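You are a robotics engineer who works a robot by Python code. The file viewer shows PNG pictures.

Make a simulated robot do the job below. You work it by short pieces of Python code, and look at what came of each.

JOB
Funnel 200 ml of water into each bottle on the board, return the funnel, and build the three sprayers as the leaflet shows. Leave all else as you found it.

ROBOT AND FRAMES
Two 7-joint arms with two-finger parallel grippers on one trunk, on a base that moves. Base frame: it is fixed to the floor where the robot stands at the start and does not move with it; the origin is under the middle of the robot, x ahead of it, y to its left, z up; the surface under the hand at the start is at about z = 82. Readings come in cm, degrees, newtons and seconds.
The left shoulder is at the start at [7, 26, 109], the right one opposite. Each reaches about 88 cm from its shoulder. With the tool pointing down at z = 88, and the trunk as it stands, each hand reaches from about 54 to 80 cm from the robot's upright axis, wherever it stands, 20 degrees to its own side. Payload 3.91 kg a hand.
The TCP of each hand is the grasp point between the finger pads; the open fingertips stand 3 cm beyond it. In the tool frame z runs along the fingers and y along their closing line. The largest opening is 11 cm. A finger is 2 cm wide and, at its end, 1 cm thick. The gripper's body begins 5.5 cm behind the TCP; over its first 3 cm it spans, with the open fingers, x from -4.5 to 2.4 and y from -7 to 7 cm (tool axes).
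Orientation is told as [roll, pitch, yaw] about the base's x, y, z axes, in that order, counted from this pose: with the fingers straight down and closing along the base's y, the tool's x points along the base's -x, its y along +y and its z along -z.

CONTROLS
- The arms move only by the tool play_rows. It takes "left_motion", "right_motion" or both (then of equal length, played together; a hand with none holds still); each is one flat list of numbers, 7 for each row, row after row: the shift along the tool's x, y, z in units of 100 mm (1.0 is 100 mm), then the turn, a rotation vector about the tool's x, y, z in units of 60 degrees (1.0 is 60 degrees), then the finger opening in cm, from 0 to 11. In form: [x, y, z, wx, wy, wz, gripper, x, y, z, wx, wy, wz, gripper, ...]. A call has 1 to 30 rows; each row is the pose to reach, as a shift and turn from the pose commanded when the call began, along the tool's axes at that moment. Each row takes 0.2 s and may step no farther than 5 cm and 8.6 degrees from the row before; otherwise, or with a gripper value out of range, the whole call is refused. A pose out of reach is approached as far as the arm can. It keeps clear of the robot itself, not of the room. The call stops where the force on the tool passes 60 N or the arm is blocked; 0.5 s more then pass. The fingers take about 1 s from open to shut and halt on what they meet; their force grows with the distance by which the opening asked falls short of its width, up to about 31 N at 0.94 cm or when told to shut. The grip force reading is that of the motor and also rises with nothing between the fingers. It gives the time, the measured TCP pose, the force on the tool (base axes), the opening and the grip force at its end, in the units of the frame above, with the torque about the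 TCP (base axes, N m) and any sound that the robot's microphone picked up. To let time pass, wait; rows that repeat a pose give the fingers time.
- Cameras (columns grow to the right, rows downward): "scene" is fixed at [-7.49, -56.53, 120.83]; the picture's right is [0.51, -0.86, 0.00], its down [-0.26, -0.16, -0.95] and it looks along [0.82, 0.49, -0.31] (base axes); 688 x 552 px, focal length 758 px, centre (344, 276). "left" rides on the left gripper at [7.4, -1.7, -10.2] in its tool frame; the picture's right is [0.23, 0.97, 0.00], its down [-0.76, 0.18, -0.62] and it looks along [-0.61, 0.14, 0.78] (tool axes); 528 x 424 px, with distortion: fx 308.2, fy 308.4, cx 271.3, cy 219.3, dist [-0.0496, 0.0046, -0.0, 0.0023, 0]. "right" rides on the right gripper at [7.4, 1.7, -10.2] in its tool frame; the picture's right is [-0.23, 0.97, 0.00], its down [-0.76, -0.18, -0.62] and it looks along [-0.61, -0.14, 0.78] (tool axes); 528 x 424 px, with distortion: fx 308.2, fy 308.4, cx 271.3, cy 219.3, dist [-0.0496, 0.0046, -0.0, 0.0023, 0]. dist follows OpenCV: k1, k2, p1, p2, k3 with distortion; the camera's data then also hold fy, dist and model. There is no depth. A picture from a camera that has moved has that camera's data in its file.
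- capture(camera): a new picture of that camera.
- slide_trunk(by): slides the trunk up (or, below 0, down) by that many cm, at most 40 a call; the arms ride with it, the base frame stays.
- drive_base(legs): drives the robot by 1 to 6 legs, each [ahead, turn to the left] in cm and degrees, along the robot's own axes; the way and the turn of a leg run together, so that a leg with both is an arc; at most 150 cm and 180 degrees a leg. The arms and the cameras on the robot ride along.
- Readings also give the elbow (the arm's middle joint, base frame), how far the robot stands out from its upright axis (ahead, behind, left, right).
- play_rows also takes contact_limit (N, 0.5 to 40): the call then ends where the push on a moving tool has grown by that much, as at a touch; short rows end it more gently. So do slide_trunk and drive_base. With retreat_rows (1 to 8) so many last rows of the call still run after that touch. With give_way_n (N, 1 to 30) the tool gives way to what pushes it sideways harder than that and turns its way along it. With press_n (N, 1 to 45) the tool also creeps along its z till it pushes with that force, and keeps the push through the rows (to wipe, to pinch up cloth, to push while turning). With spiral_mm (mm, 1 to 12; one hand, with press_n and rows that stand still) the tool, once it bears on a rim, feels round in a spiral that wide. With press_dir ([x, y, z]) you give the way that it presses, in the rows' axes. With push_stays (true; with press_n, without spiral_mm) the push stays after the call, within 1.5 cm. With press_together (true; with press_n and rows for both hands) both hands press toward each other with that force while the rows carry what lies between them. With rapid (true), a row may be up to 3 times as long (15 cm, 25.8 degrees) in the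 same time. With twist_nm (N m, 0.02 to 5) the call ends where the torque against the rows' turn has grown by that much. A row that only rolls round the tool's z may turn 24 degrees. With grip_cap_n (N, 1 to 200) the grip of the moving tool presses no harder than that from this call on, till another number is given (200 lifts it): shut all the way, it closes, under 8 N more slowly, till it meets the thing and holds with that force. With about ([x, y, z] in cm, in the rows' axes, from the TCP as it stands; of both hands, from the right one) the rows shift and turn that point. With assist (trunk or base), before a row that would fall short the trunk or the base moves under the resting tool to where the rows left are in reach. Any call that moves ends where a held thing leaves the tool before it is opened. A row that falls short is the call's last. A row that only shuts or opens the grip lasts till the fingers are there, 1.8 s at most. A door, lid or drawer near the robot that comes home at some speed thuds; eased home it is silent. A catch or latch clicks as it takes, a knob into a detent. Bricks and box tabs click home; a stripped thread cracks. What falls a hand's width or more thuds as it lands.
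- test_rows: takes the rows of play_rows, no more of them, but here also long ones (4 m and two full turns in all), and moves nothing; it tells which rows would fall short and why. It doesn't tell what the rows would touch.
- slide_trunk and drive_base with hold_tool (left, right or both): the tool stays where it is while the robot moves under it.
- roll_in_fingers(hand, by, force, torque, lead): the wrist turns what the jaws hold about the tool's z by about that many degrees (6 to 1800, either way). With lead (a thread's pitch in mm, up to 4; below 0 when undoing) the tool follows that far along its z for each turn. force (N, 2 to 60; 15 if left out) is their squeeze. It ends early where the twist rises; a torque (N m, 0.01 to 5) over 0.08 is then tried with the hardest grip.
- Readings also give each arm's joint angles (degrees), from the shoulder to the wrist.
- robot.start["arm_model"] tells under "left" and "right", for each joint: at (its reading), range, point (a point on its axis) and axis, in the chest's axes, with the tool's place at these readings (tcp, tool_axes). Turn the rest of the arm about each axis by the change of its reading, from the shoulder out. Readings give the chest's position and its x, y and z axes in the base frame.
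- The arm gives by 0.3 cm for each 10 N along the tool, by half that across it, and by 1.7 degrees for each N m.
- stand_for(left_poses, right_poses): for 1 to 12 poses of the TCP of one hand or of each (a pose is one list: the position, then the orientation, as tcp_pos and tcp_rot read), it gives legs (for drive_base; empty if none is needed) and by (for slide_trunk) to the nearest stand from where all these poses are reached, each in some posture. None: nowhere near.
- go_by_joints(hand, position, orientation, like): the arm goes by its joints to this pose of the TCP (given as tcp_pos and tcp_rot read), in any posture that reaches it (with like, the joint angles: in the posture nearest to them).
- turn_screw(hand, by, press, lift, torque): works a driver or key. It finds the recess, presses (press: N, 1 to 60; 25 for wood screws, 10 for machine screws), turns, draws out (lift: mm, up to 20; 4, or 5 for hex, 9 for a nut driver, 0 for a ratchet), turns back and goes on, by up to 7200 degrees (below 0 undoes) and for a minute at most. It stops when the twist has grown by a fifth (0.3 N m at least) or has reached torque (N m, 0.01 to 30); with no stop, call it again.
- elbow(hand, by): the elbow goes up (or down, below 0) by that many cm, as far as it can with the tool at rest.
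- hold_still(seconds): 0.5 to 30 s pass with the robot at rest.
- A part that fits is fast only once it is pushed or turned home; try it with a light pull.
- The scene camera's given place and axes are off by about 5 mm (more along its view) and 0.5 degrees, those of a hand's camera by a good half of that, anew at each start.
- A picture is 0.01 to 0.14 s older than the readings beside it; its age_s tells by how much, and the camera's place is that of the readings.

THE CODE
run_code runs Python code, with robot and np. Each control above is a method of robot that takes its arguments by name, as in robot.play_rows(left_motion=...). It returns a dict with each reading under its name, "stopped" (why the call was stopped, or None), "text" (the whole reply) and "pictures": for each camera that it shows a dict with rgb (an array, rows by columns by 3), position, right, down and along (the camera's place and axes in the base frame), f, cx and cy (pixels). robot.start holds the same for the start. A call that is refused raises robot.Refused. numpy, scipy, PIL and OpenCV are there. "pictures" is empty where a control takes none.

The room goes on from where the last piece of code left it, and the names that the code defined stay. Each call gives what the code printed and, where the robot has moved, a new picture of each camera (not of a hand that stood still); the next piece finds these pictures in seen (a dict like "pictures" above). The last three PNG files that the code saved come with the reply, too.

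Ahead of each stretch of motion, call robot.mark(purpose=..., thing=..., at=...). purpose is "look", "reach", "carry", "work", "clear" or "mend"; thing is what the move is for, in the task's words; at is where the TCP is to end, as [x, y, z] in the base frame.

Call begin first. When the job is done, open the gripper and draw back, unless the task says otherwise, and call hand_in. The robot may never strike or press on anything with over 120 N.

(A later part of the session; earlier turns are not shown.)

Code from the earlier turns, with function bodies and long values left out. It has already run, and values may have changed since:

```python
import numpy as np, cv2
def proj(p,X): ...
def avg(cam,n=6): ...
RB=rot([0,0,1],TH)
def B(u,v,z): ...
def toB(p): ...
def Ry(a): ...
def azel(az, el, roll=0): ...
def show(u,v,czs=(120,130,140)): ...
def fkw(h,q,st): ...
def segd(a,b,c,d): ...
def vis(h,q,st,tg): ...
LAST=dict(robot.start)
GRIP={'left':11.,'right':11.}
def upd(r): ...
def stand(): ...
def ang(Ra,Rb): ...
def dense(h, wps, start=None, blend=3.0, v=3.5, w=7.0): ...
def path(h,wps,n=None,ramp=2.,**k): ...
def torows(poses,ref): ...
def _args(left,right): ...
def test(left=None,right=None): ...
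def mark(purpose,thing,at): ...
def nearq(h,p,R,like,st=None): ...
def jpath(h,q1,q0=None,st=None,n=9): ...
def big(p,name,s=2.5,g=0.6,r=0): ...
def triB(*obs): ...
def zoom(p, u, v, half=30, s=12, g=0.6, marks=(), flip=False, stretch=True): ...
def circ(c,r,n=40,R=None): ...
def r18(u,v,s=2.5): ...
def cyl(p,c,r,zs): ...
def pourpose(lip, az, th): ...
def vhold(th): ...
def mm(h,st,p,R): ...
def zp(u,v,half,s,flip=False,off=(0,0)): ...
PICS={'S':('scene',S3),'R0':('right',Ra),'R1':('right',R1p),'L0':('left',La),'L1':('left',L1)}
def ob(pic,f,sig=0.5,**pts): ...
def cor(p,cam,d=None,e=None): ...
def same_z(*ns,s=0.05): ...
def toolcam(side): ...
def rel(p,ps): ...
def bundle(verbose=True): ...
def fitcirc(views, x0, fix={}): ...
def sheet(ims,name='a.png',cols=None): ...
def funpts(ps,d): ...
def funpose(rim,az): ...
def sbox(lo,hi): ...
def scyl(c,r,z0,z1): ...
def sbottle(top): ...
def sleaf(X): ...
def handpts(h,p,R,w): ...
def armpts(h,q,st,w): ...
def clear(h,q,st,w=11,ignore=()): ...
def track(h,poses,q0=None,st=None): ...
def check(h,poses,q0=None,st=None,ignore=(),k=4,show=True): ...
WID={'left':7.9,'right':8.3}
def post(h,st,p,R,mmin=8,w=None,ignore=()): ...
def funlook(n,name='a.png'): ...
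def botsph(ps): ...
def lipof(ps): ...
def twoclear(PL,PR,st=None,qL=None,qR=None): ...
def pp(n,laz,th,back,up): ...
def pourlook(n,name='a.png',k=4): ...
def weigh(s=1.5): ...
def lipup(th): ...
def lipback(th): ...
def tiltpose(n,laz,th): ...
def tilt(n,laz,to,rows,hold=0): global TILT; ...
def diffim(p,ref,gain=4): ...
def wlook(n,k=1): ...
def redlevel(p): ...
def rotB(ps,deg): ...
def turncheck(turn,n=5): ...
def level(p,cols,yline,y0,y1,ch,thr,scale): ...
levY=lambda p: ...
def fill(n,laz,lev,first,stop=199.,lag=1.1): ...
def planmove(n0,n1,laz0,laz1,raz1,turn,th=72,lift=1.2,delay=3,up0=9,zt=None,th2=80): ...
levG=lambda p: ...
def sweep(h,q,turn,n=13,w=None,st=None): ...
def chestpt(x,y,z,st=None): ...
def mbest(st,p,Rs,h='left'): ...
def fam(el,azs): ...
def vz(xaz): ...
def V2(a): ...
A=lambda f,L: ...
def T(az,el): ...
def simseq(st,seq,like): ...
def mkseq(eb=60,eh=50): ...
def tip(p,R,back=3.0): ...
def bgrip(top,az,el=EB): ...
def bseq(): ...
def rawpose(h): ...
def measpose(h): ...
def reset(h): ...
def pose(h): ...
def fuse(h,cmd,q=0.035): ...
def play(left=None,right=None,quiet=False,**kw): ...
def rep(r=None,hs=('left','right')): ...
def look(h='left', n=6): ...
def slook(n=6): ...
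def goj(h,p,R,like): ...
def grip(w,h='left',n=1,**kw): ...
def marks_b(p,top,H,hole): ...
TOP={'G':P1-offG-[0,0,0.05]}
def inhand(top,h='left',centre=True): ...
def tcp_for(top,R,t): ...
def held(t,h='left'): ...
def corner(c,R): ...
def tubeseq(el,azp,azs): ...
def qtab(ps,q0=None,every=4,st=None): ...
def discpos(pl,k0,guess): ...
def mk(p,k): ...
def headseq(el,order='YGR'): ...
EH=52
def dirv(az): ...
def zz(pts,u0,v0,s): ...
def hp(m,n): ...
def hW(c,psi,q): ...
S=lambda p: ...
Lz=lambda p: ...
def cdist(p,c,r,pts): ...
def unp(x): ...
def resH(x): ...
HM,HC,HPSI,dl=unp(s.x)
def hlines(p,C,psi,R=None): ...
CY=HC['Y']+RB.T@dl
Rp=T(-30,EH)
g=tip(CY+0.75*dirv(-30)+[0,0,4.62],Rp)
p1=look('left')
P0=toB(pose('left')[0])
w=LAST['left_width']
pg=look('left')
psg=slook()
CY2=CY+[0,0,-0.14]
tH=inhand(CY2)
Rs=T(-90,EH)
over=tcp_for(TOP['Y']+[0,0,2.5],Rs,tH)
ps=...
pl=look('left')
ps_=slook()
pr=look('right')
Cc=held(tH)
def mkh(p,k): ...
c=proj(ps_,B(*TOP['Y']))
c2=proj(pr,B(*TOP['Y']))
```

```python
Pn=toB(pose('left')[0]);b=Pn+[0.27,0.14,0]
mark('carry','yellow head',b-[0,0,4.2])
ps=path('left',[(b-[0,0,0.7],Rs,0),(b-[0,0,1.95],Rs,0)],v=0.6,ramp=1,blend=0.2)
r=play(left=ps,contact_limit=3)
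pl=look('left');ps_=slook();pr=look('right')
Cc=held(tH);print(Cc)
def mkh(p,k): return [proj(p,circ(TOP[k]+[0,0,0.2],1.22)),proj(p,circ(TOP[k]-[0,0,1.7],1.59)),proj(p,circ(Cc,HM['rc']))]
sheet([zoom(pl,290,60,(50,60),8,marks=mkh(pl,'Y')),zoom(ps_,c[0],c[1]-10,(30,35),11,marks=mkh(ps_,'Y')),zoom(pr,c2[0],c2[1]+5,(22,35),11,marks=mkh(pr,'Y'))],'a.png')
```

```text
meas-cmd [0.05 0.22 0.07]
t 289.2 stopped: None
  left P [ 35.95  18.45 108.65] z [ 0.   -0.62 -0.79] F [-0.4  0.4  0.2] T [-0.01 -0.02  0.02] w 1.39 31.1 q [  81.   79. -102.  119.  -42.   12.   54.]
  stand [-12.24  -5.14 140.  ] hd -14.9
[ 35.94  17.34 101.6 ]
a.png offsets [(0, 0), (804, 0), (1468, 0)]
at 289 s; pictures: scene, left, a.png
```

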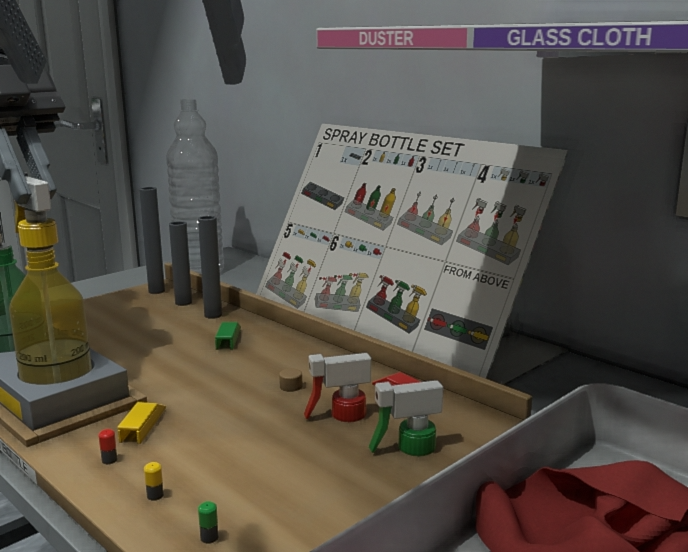

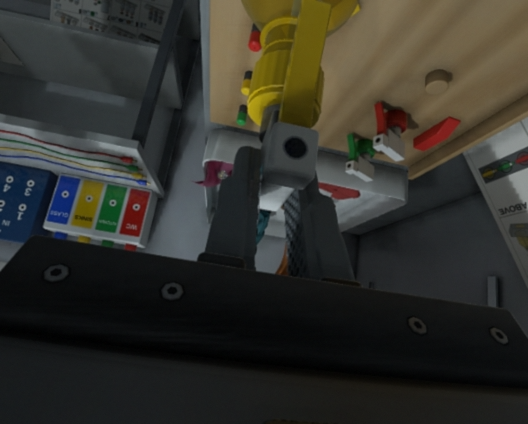

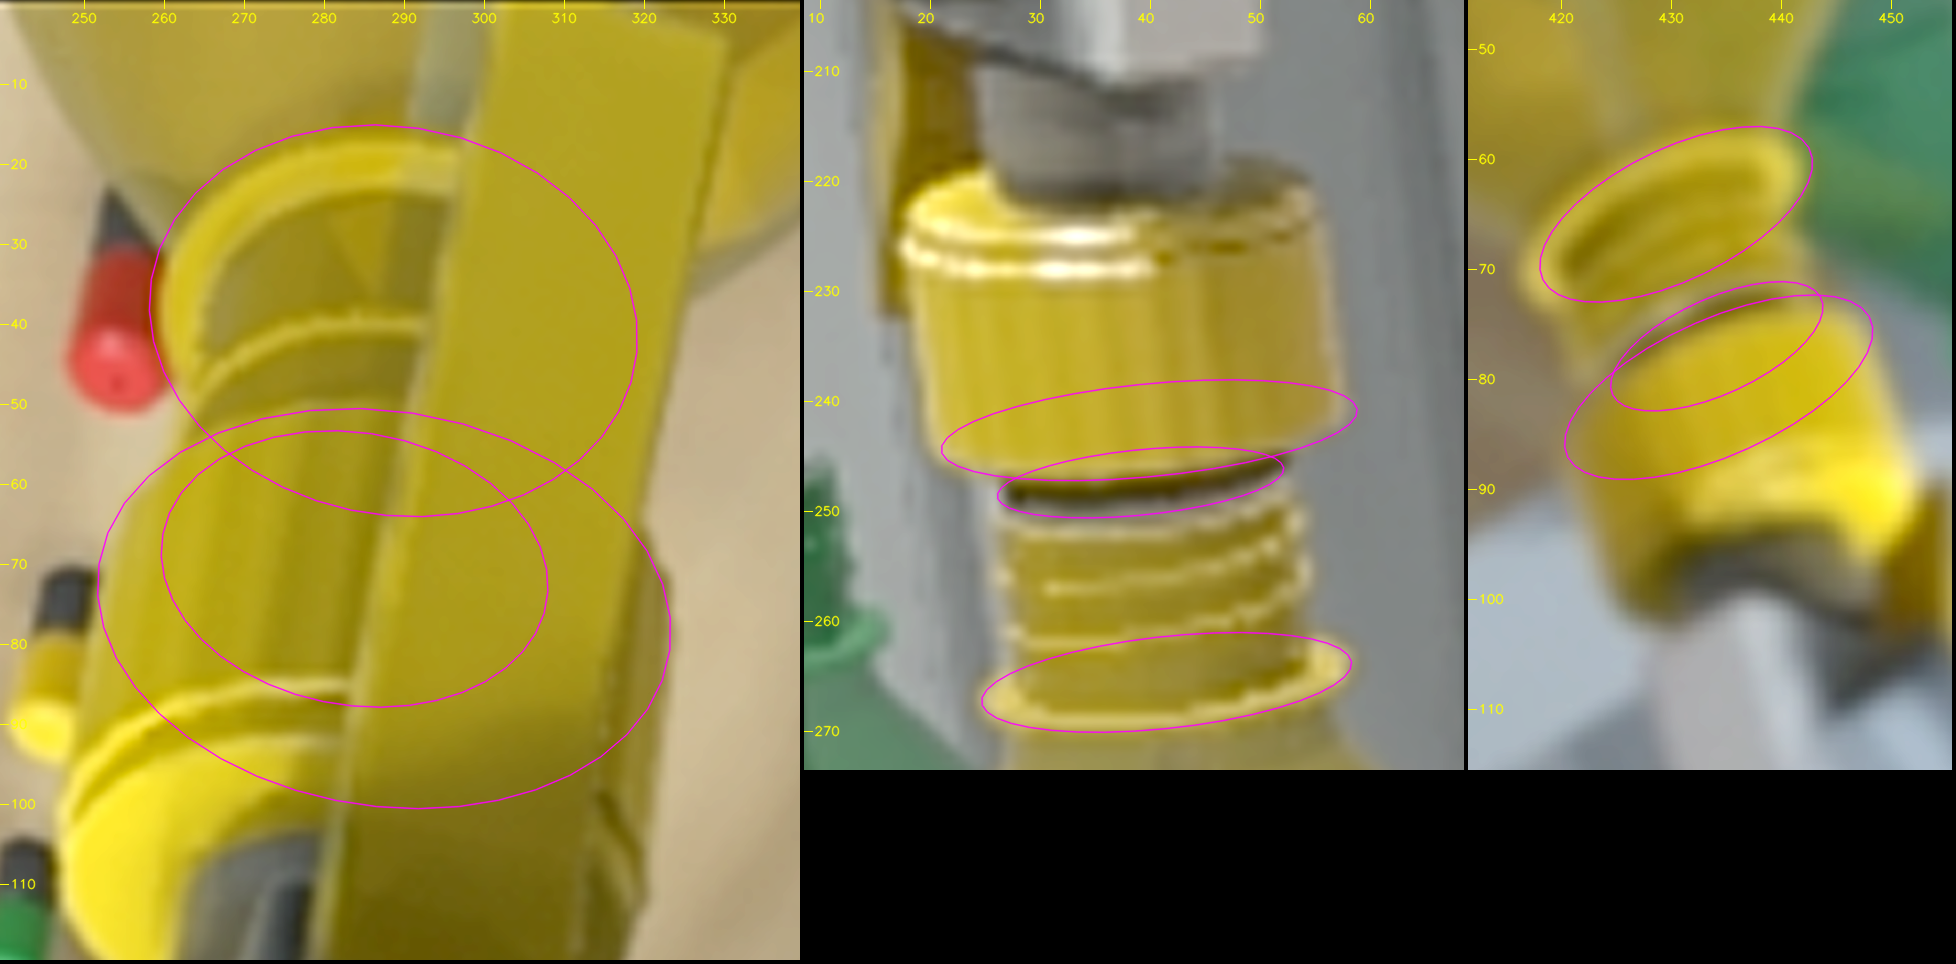

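```python
Pn=toB(pose('left')[0]);b=Pn+[-0.13,-0.2,0]
mark('work','yellow head',b-[0,0,2.3])
ps=path('left',[(b-[0,0,0.15],Rs,0),(b-[0,0,2.7],Rs,0)],v=0.25,ramp=1,blend=0.05)
r=play(left=ps,contact_limit=5)
pl=look('left');ps_=slook();pr=look('right')
Cc=held(tH);print(Cc)
sheet([zoom(pl,290,60,(50,60),8,marks=mkh(pl,'Y')),zoom(ps_,c[0],c[1]-0,(30,35),11,marks=mkh(ps_,'Y')),zoom(pr,c2[0],c2[1]+5,(22,35),11,marks=mkh(pr,'Y'))],'a.png')
```

```text
t 291.3 stopped: stopped in row 8 (left hand): the force on the tool changed by as much as was asked; the commanded pose now lies on the row's line, as far along as the tool got
  left P [ 35.88  18.09 107.61] z [ 0.   -0.61 -0.79] F [ 0.7  0.7 -0.6] T [-0.01  0.02  0.  ] w 1.39 31.1 q [  79.   78. -102.  119.  -40.   10.   53.]
  stand [-12.27  -5.13 140.  ] hd -14.9
[ 35.87  16.99 100.56]
a.png offsets [(0, 0), (804, 0), (1468, 0)]
at 291 s; pictures: scene, left, a.png
```

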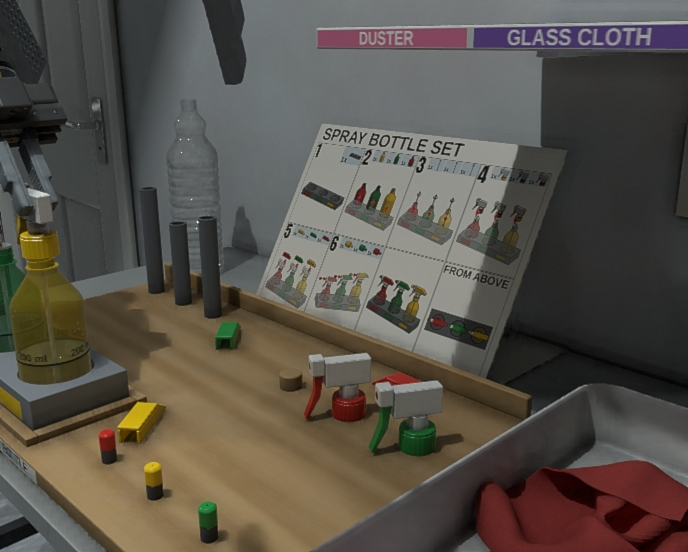

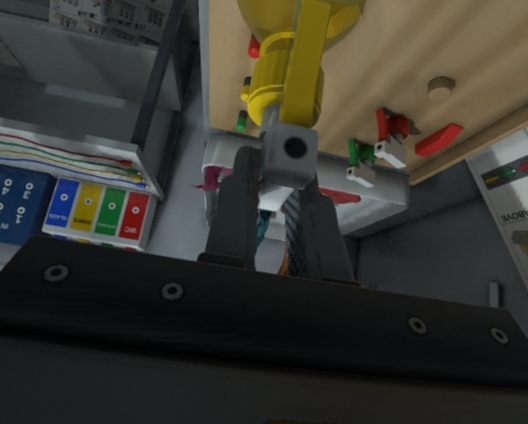

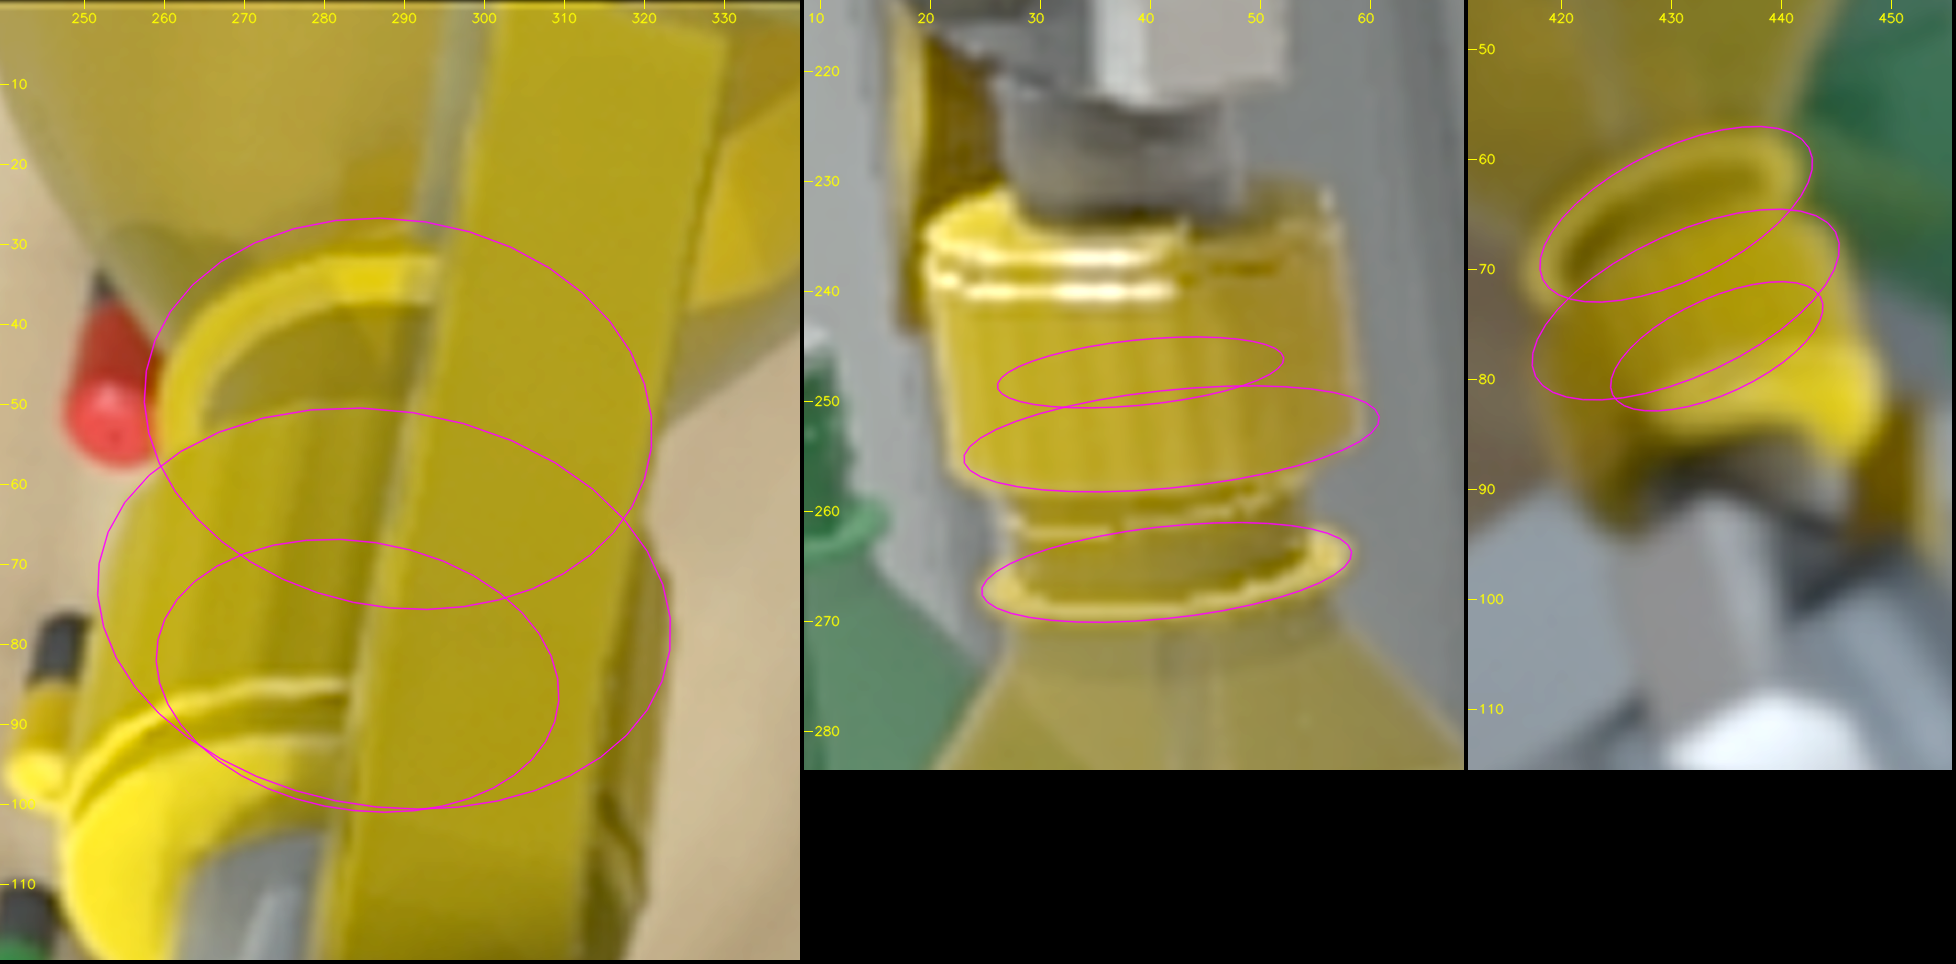

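```python
def press(F,dirb=(0,0,-1),n=8,h='left',shift=(0,0,0),**kw):
    p,R=pose(h);d=R.T@(RB@np.array(dirb,float))
    r=play(**{h:[(p+RB@np.array(shift,float),R,GRIP[h])]*n},press_n=F,press_dir=[float(x) for x in d],**kw);return r
mark('work','yellow head',toB(pose('left')[0])-[0,0,1.2])
r=press(20,shift=(-0.04,0.02,0),n=10)
pl=look('left');ps_=slook();pr=look('right')
Cc=held(tH);print(Cc)
sheet([zoom(pl,290,60,(50,60),8,marks=mkh(pl,'Y')),zoom(ps_,c[0],c[1]-0,(30,35),11,marks=mkh(ps_,'Y')),zoom(pr,c2[0],c2[1]+5,(22,35),11,marks=mkh(pr,'Y'))],'a.png')
```

```text
t 293.8 stopped: None
  left P [ 35.8   18.15 106.89] z [ 0.   -0.61 -0.79] F [-1.   0.4 20.6] T [ 0.06  0.12 -0.01] w 1.39 31.3 q [  78.   78. -102.  118.  -39.   10.   52.]
  stand [-12.5   -5.22 139.98] hd -14.9
[35.82 17.05 99.84]
a.png offsets [(0, 0), (804, 0), (1468, 0)]
at 294 s; pictures: scene, left, a.png
```

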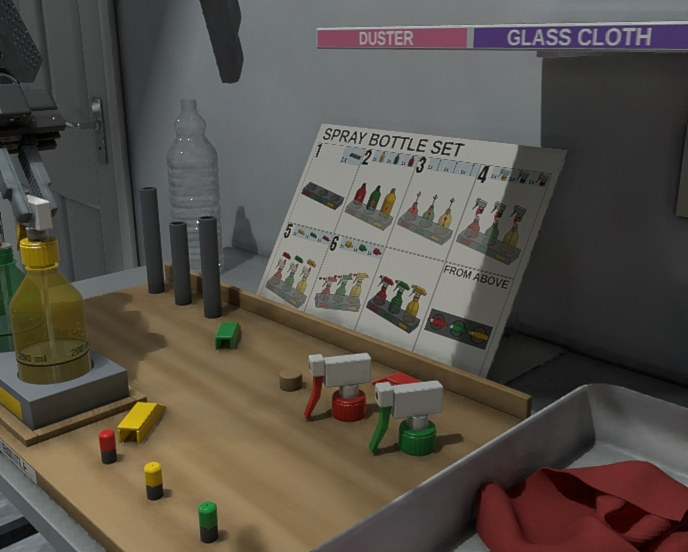

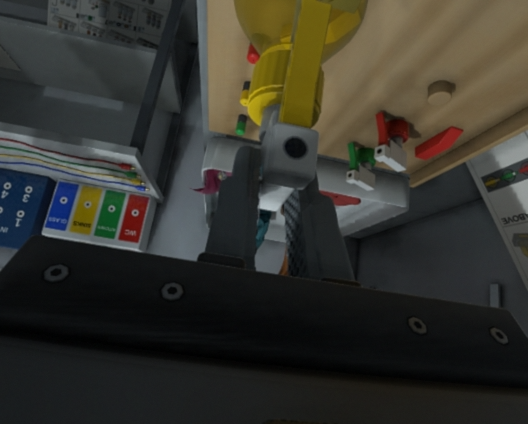

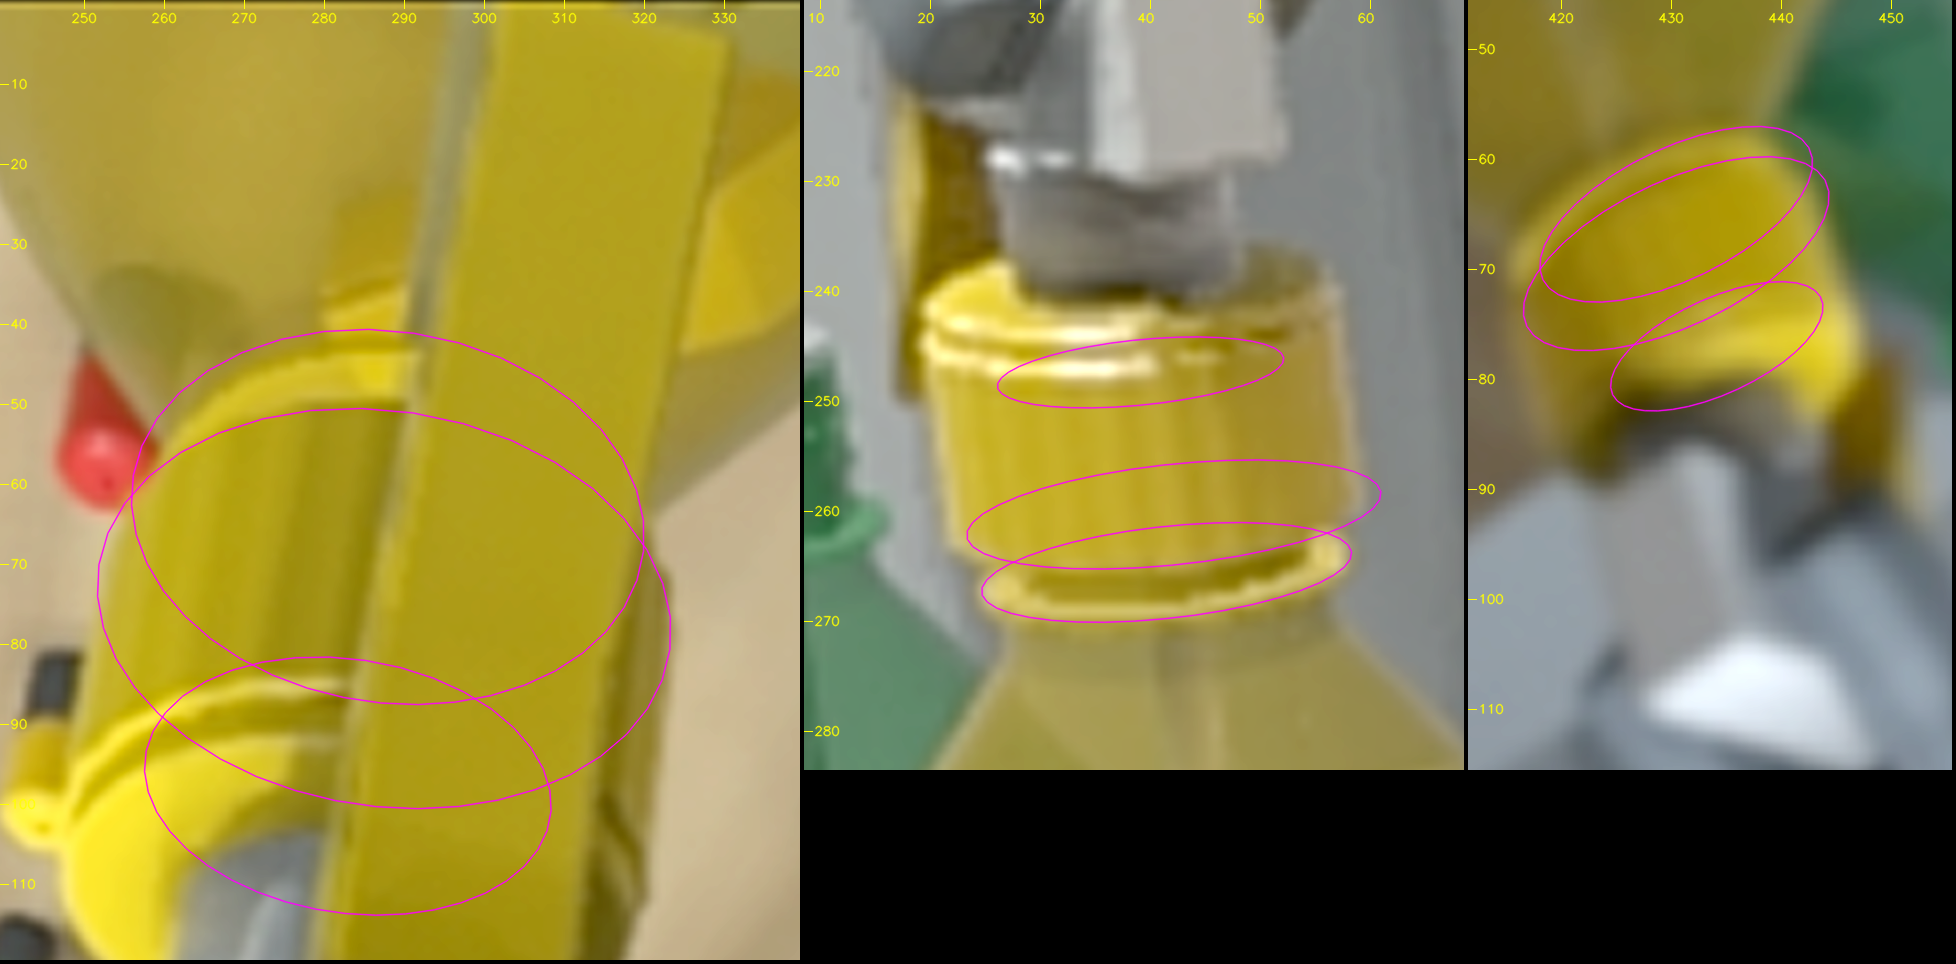

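```python
pA,sA=pl,ps_
r=press(32,n=8)
print([l for l in r['text'].split('\n') if 'mean' in l])
pl=look('left');ps_=slook();pr=look('right')
Cc=held(tH);print(Cc)
sheet([zoom(pA,290,100,(50,90),6),zoom(pl,290,100,(50,90),6),zoom(sA,c[0],c[1]-0,(30,35),11),zoom(ps_,c[0],c[1]-0,(30,35),11)][1:],'a.png')
```

```text
t 295.5 stopped: None
  left P [ 35.81  18.19 106.91] z [ 0.01 -0.62 -0.79] F [-1.5  1.3 33.4] T [0.19 0.14 0.02] w 1.39 31.1 q [  78.   78. -102.  117.  -39.   10.   52.]
  stand [-12.7   -5.18 139.92] hd -14.9
['left_mean force: [-1.49, 1.87, 30.03]', 'right_mean force: [-0.11, 0.28, -0.07]']
[35.85 17.06 99.87]
a.png offsets [(0, 0), (604, 0), (1268, 0)]
at 296 s; pictures: scene, a.png
```

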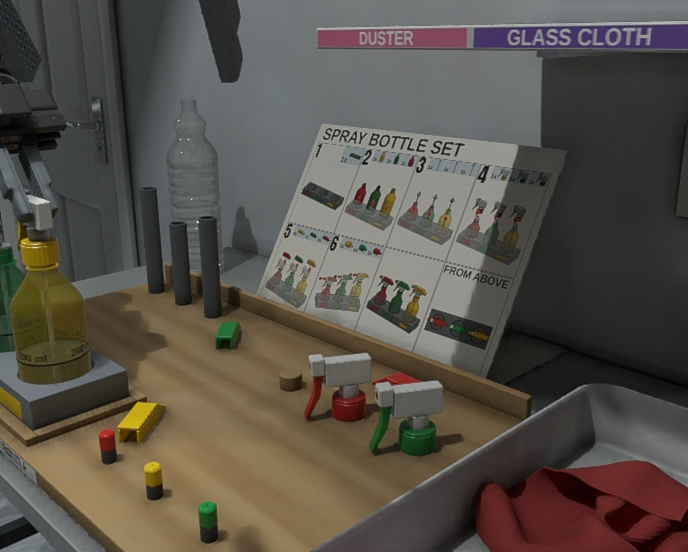

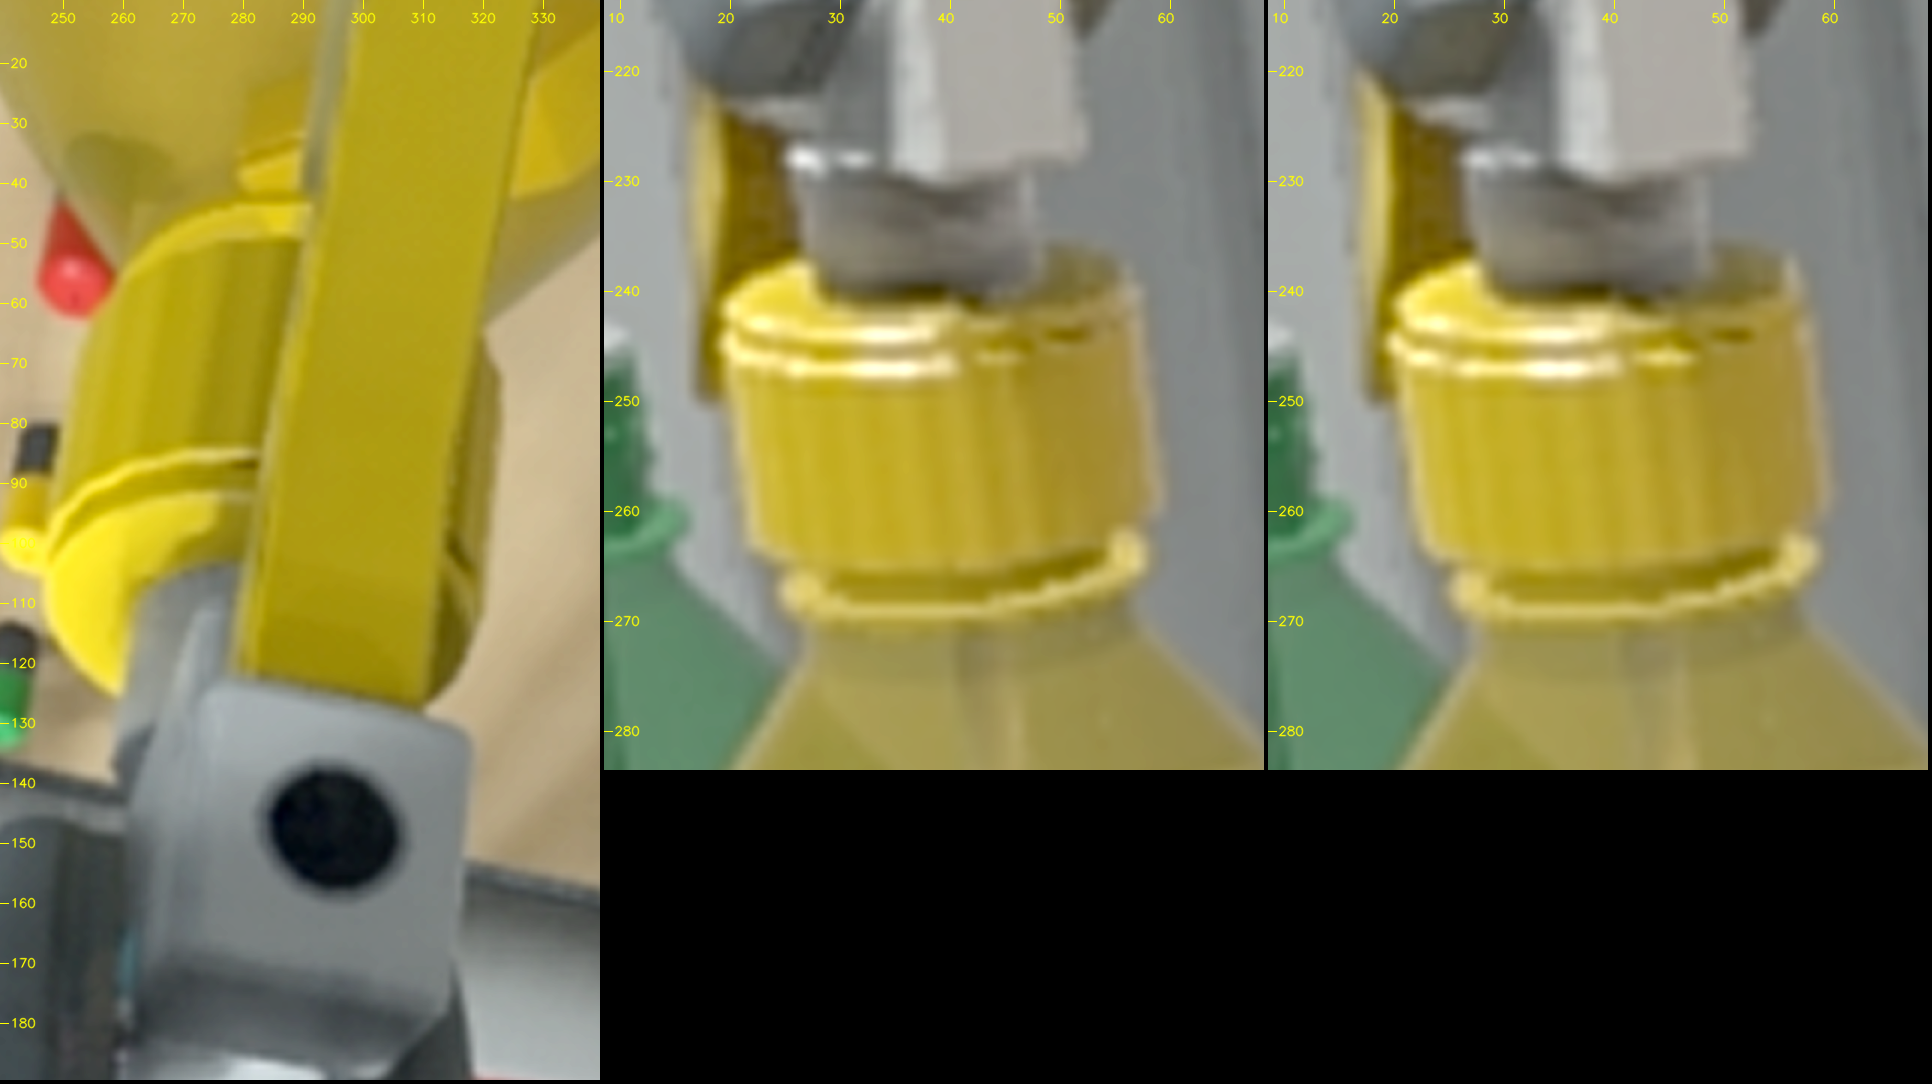

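```python
sB=ps_
Pn=toB(pose('left')[0]);Rn=pose('left')[1];PhomeY=Pn.copy()
r=play(left=[(B(*(Pn+[0,0,d])),Rn,0.) for d in (0.2,0.45,0.6,0.6,0.6)])
print([l for l in r['text'].split('\n') if 'left_mean' in l or 'left_tcp' in l],toB(measpose('left')[0]))
pl=look('left');ps_=slook()
sheet([zoom(pl,290,100,(50,90),6),zoom(sB,c[0],c[1]-0,(30,35),11),zoom(ps_,c[0],c[1]-0,(30,35),11)],'a.png')
```

```text
meas-cmd [-0.    0.06 -0.54]
t 296.6 stopped: None
  left P [ 35.81  18.19 107.51] z [ 0.01 -0.62 -0.79] F [-2.1 -0.4 17.1] T [-0.01  0.04  0.02] w 1.39 31.1 q [  78.   78. -102.  118.  -39.   10.   52.]
  stand [-12.48  -5.27 139.97] hd -14.9
['left_tcp_pos: [39.31, 8.48, 107.0]', 'left_tcp_rot: [0.2, -38.2, -104.9]', 'left_mean force: [-2.51, 0.16, 17.14]'] [ 35.8   18.25 106.98]
a.png offsets [(0, 0), (604, 0), (1268, 0)]
at 297 s; pictures: scene, a.png
```

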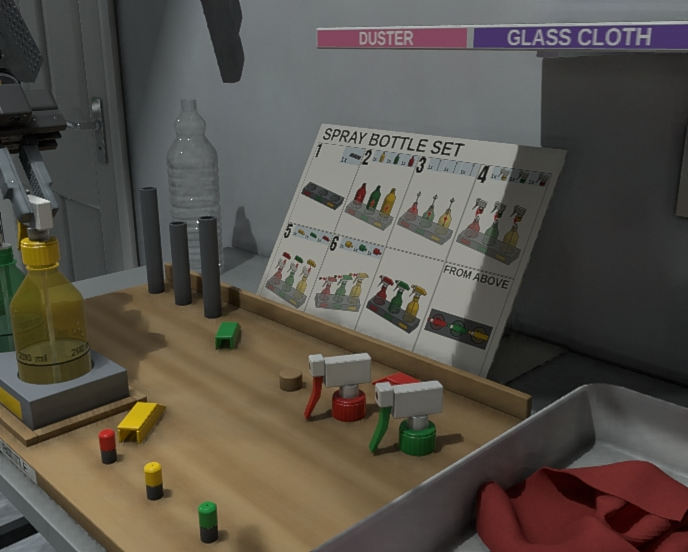

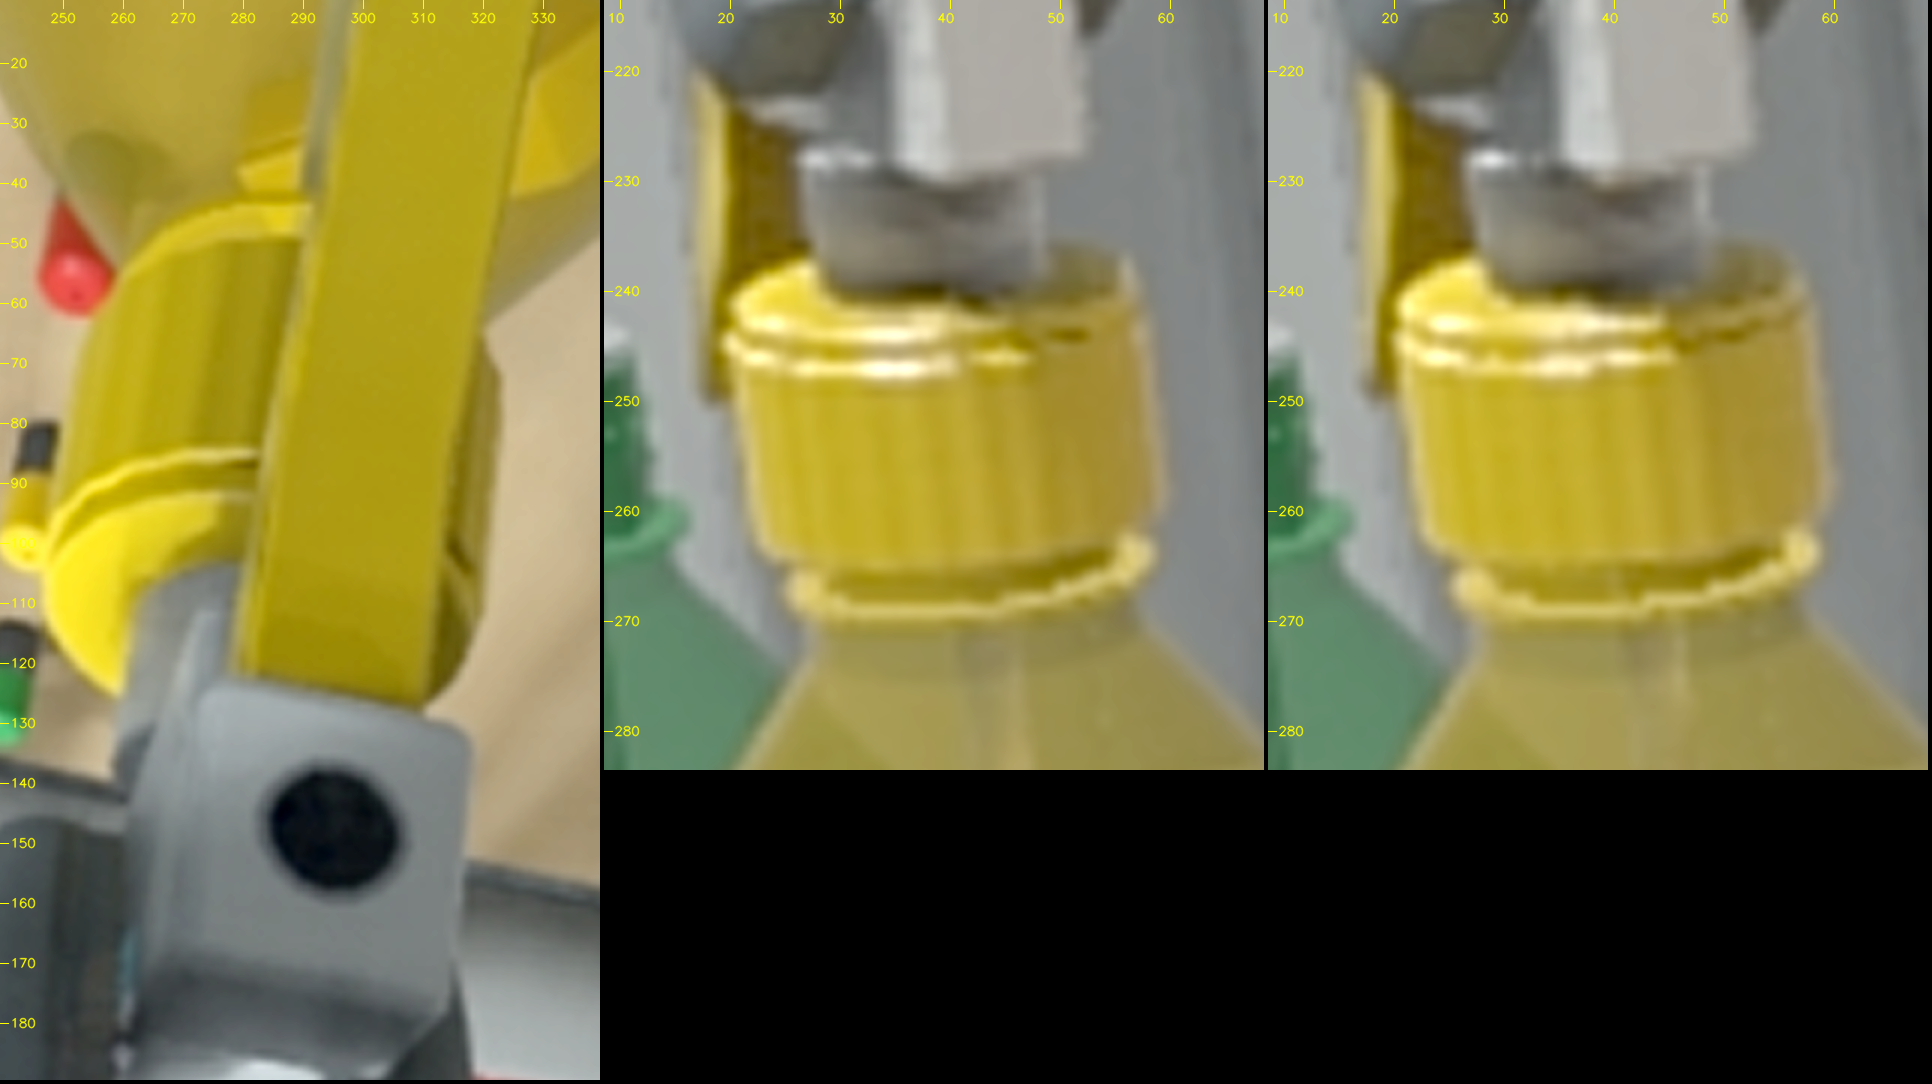

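```python
Pn=toB(pose('left')[0]);Rn=pose('left')[1]
r=play(left=[(B(*(Pn+[-0.05,0,d])),Rn,0.) for d in (0.35,0.75,1.1,1.2,1.2,1.2)]);reset('left')
print([l for l in r['text'].split('\n') if 'left_mean' in l],toB(measpose('left')[0]))
pl=look('left');ps_=slook()
sheet([zoom(pl,290,100,(50,90),6),zoom(sB,c[0],c[1]-0,(30,35),11),zoom(ps_,c[0],c[1]-0,(30,35),11)],'a.png')
```

```text
meas-cmd [ 0.07  0.05 -1.34]
t 297.9 stopped: None
  left P [ 35.8   18.22 107.89] z [ 0.   -0.62 -0.79] F [-0.5  1.1 -2.3] T [-0.04  0.01  0.  ] w 1.39 31.2 q [  78.   78. -102.  119.  -40.   10.   53.]
  stand [-12.24  -5.07 139.85] hd -14.9
['left_mean force: [0.34, -0.01, -2.91]'] [ 35.83  18.24 107.37]
a.png offsets [(0, 0), (604, 0), (1268, 0)]
at 298 s; pictures: scene, left, a.png
```

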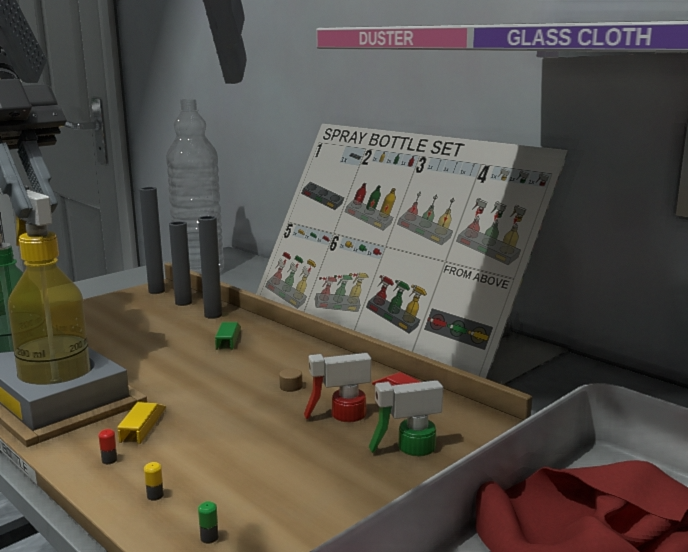

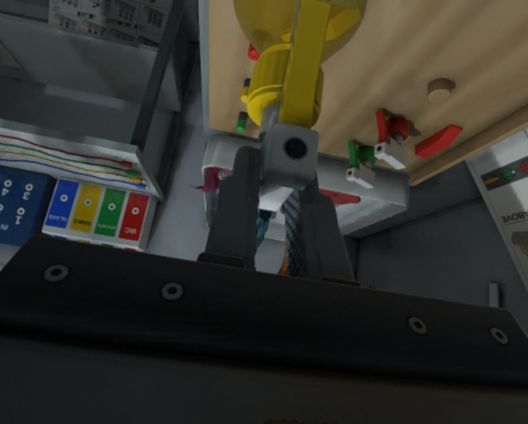

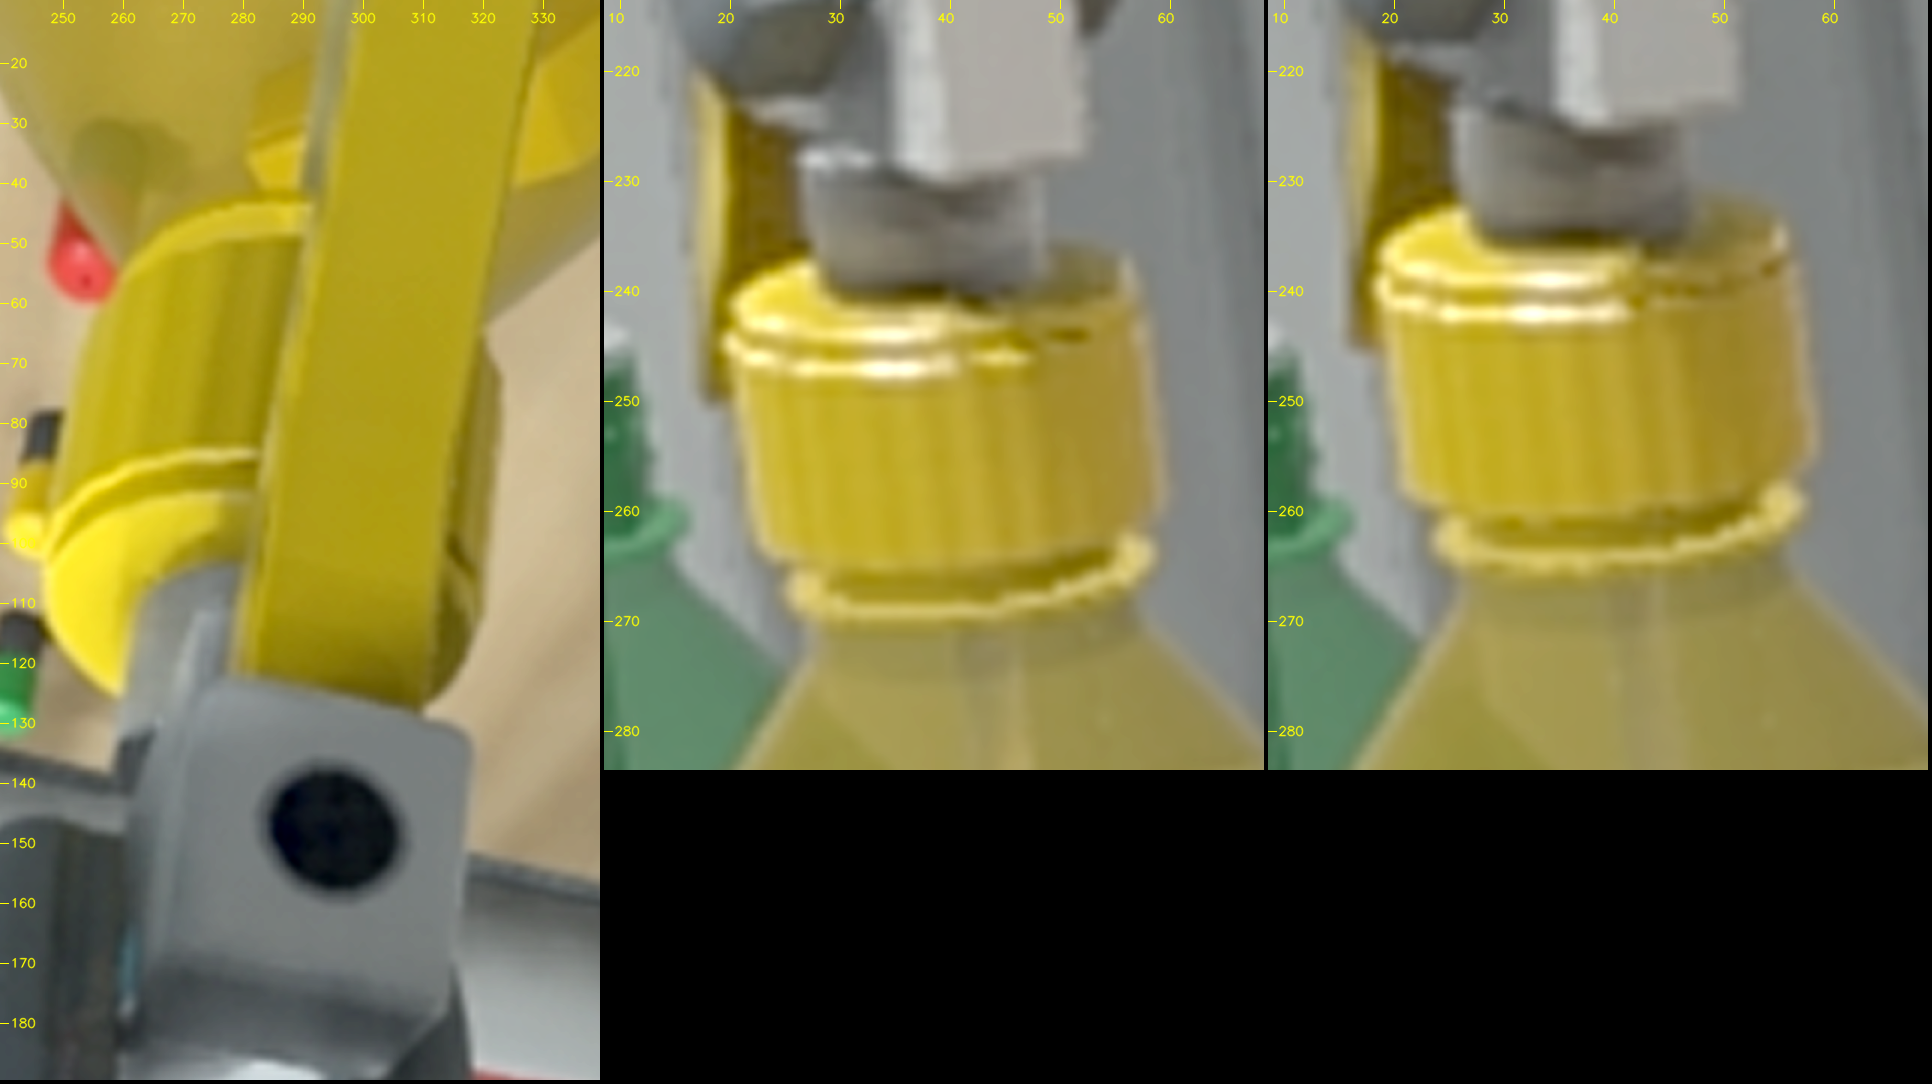

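```python
s8=cor(avg('scene',16),'scene')
sheet([zoom(s8,497,222,(48,48),14,g=0.8),zoom(s8,291,380,(18,18),14)],'a.png')
sheet([zoom(s8,395,305,(40,36),14,g=0.8),zoom(s8,297,280,(36,36),11,g=0.8)],'b.png')
print([ (k,type(v)) for k,v in list(PICS.items())[:60]] if isinstance(PICS,dict) else len(PICS))
```

```text
a.png offsets [(0, 0), (1348, 0)]
b.png offsets [(0, 0), (1124, 0)]
[('S', <class 'tuple'>), ('R0', <class 'tuple'>), ('R1', <class 'tuple'>), ('L0', <class 'tuple'>), ('L1', <class 'tuple'>), ('R2', <class 'tuple'>), ('R13', <class 'tuple'>), ('L4', <class 'tuple'>), ('R6', <class 'tuple'>), ('L8', <class 'tuple'>), ('L9', <class 'tuple'>)]
at 298 s; pictures: a.png, b.png
```

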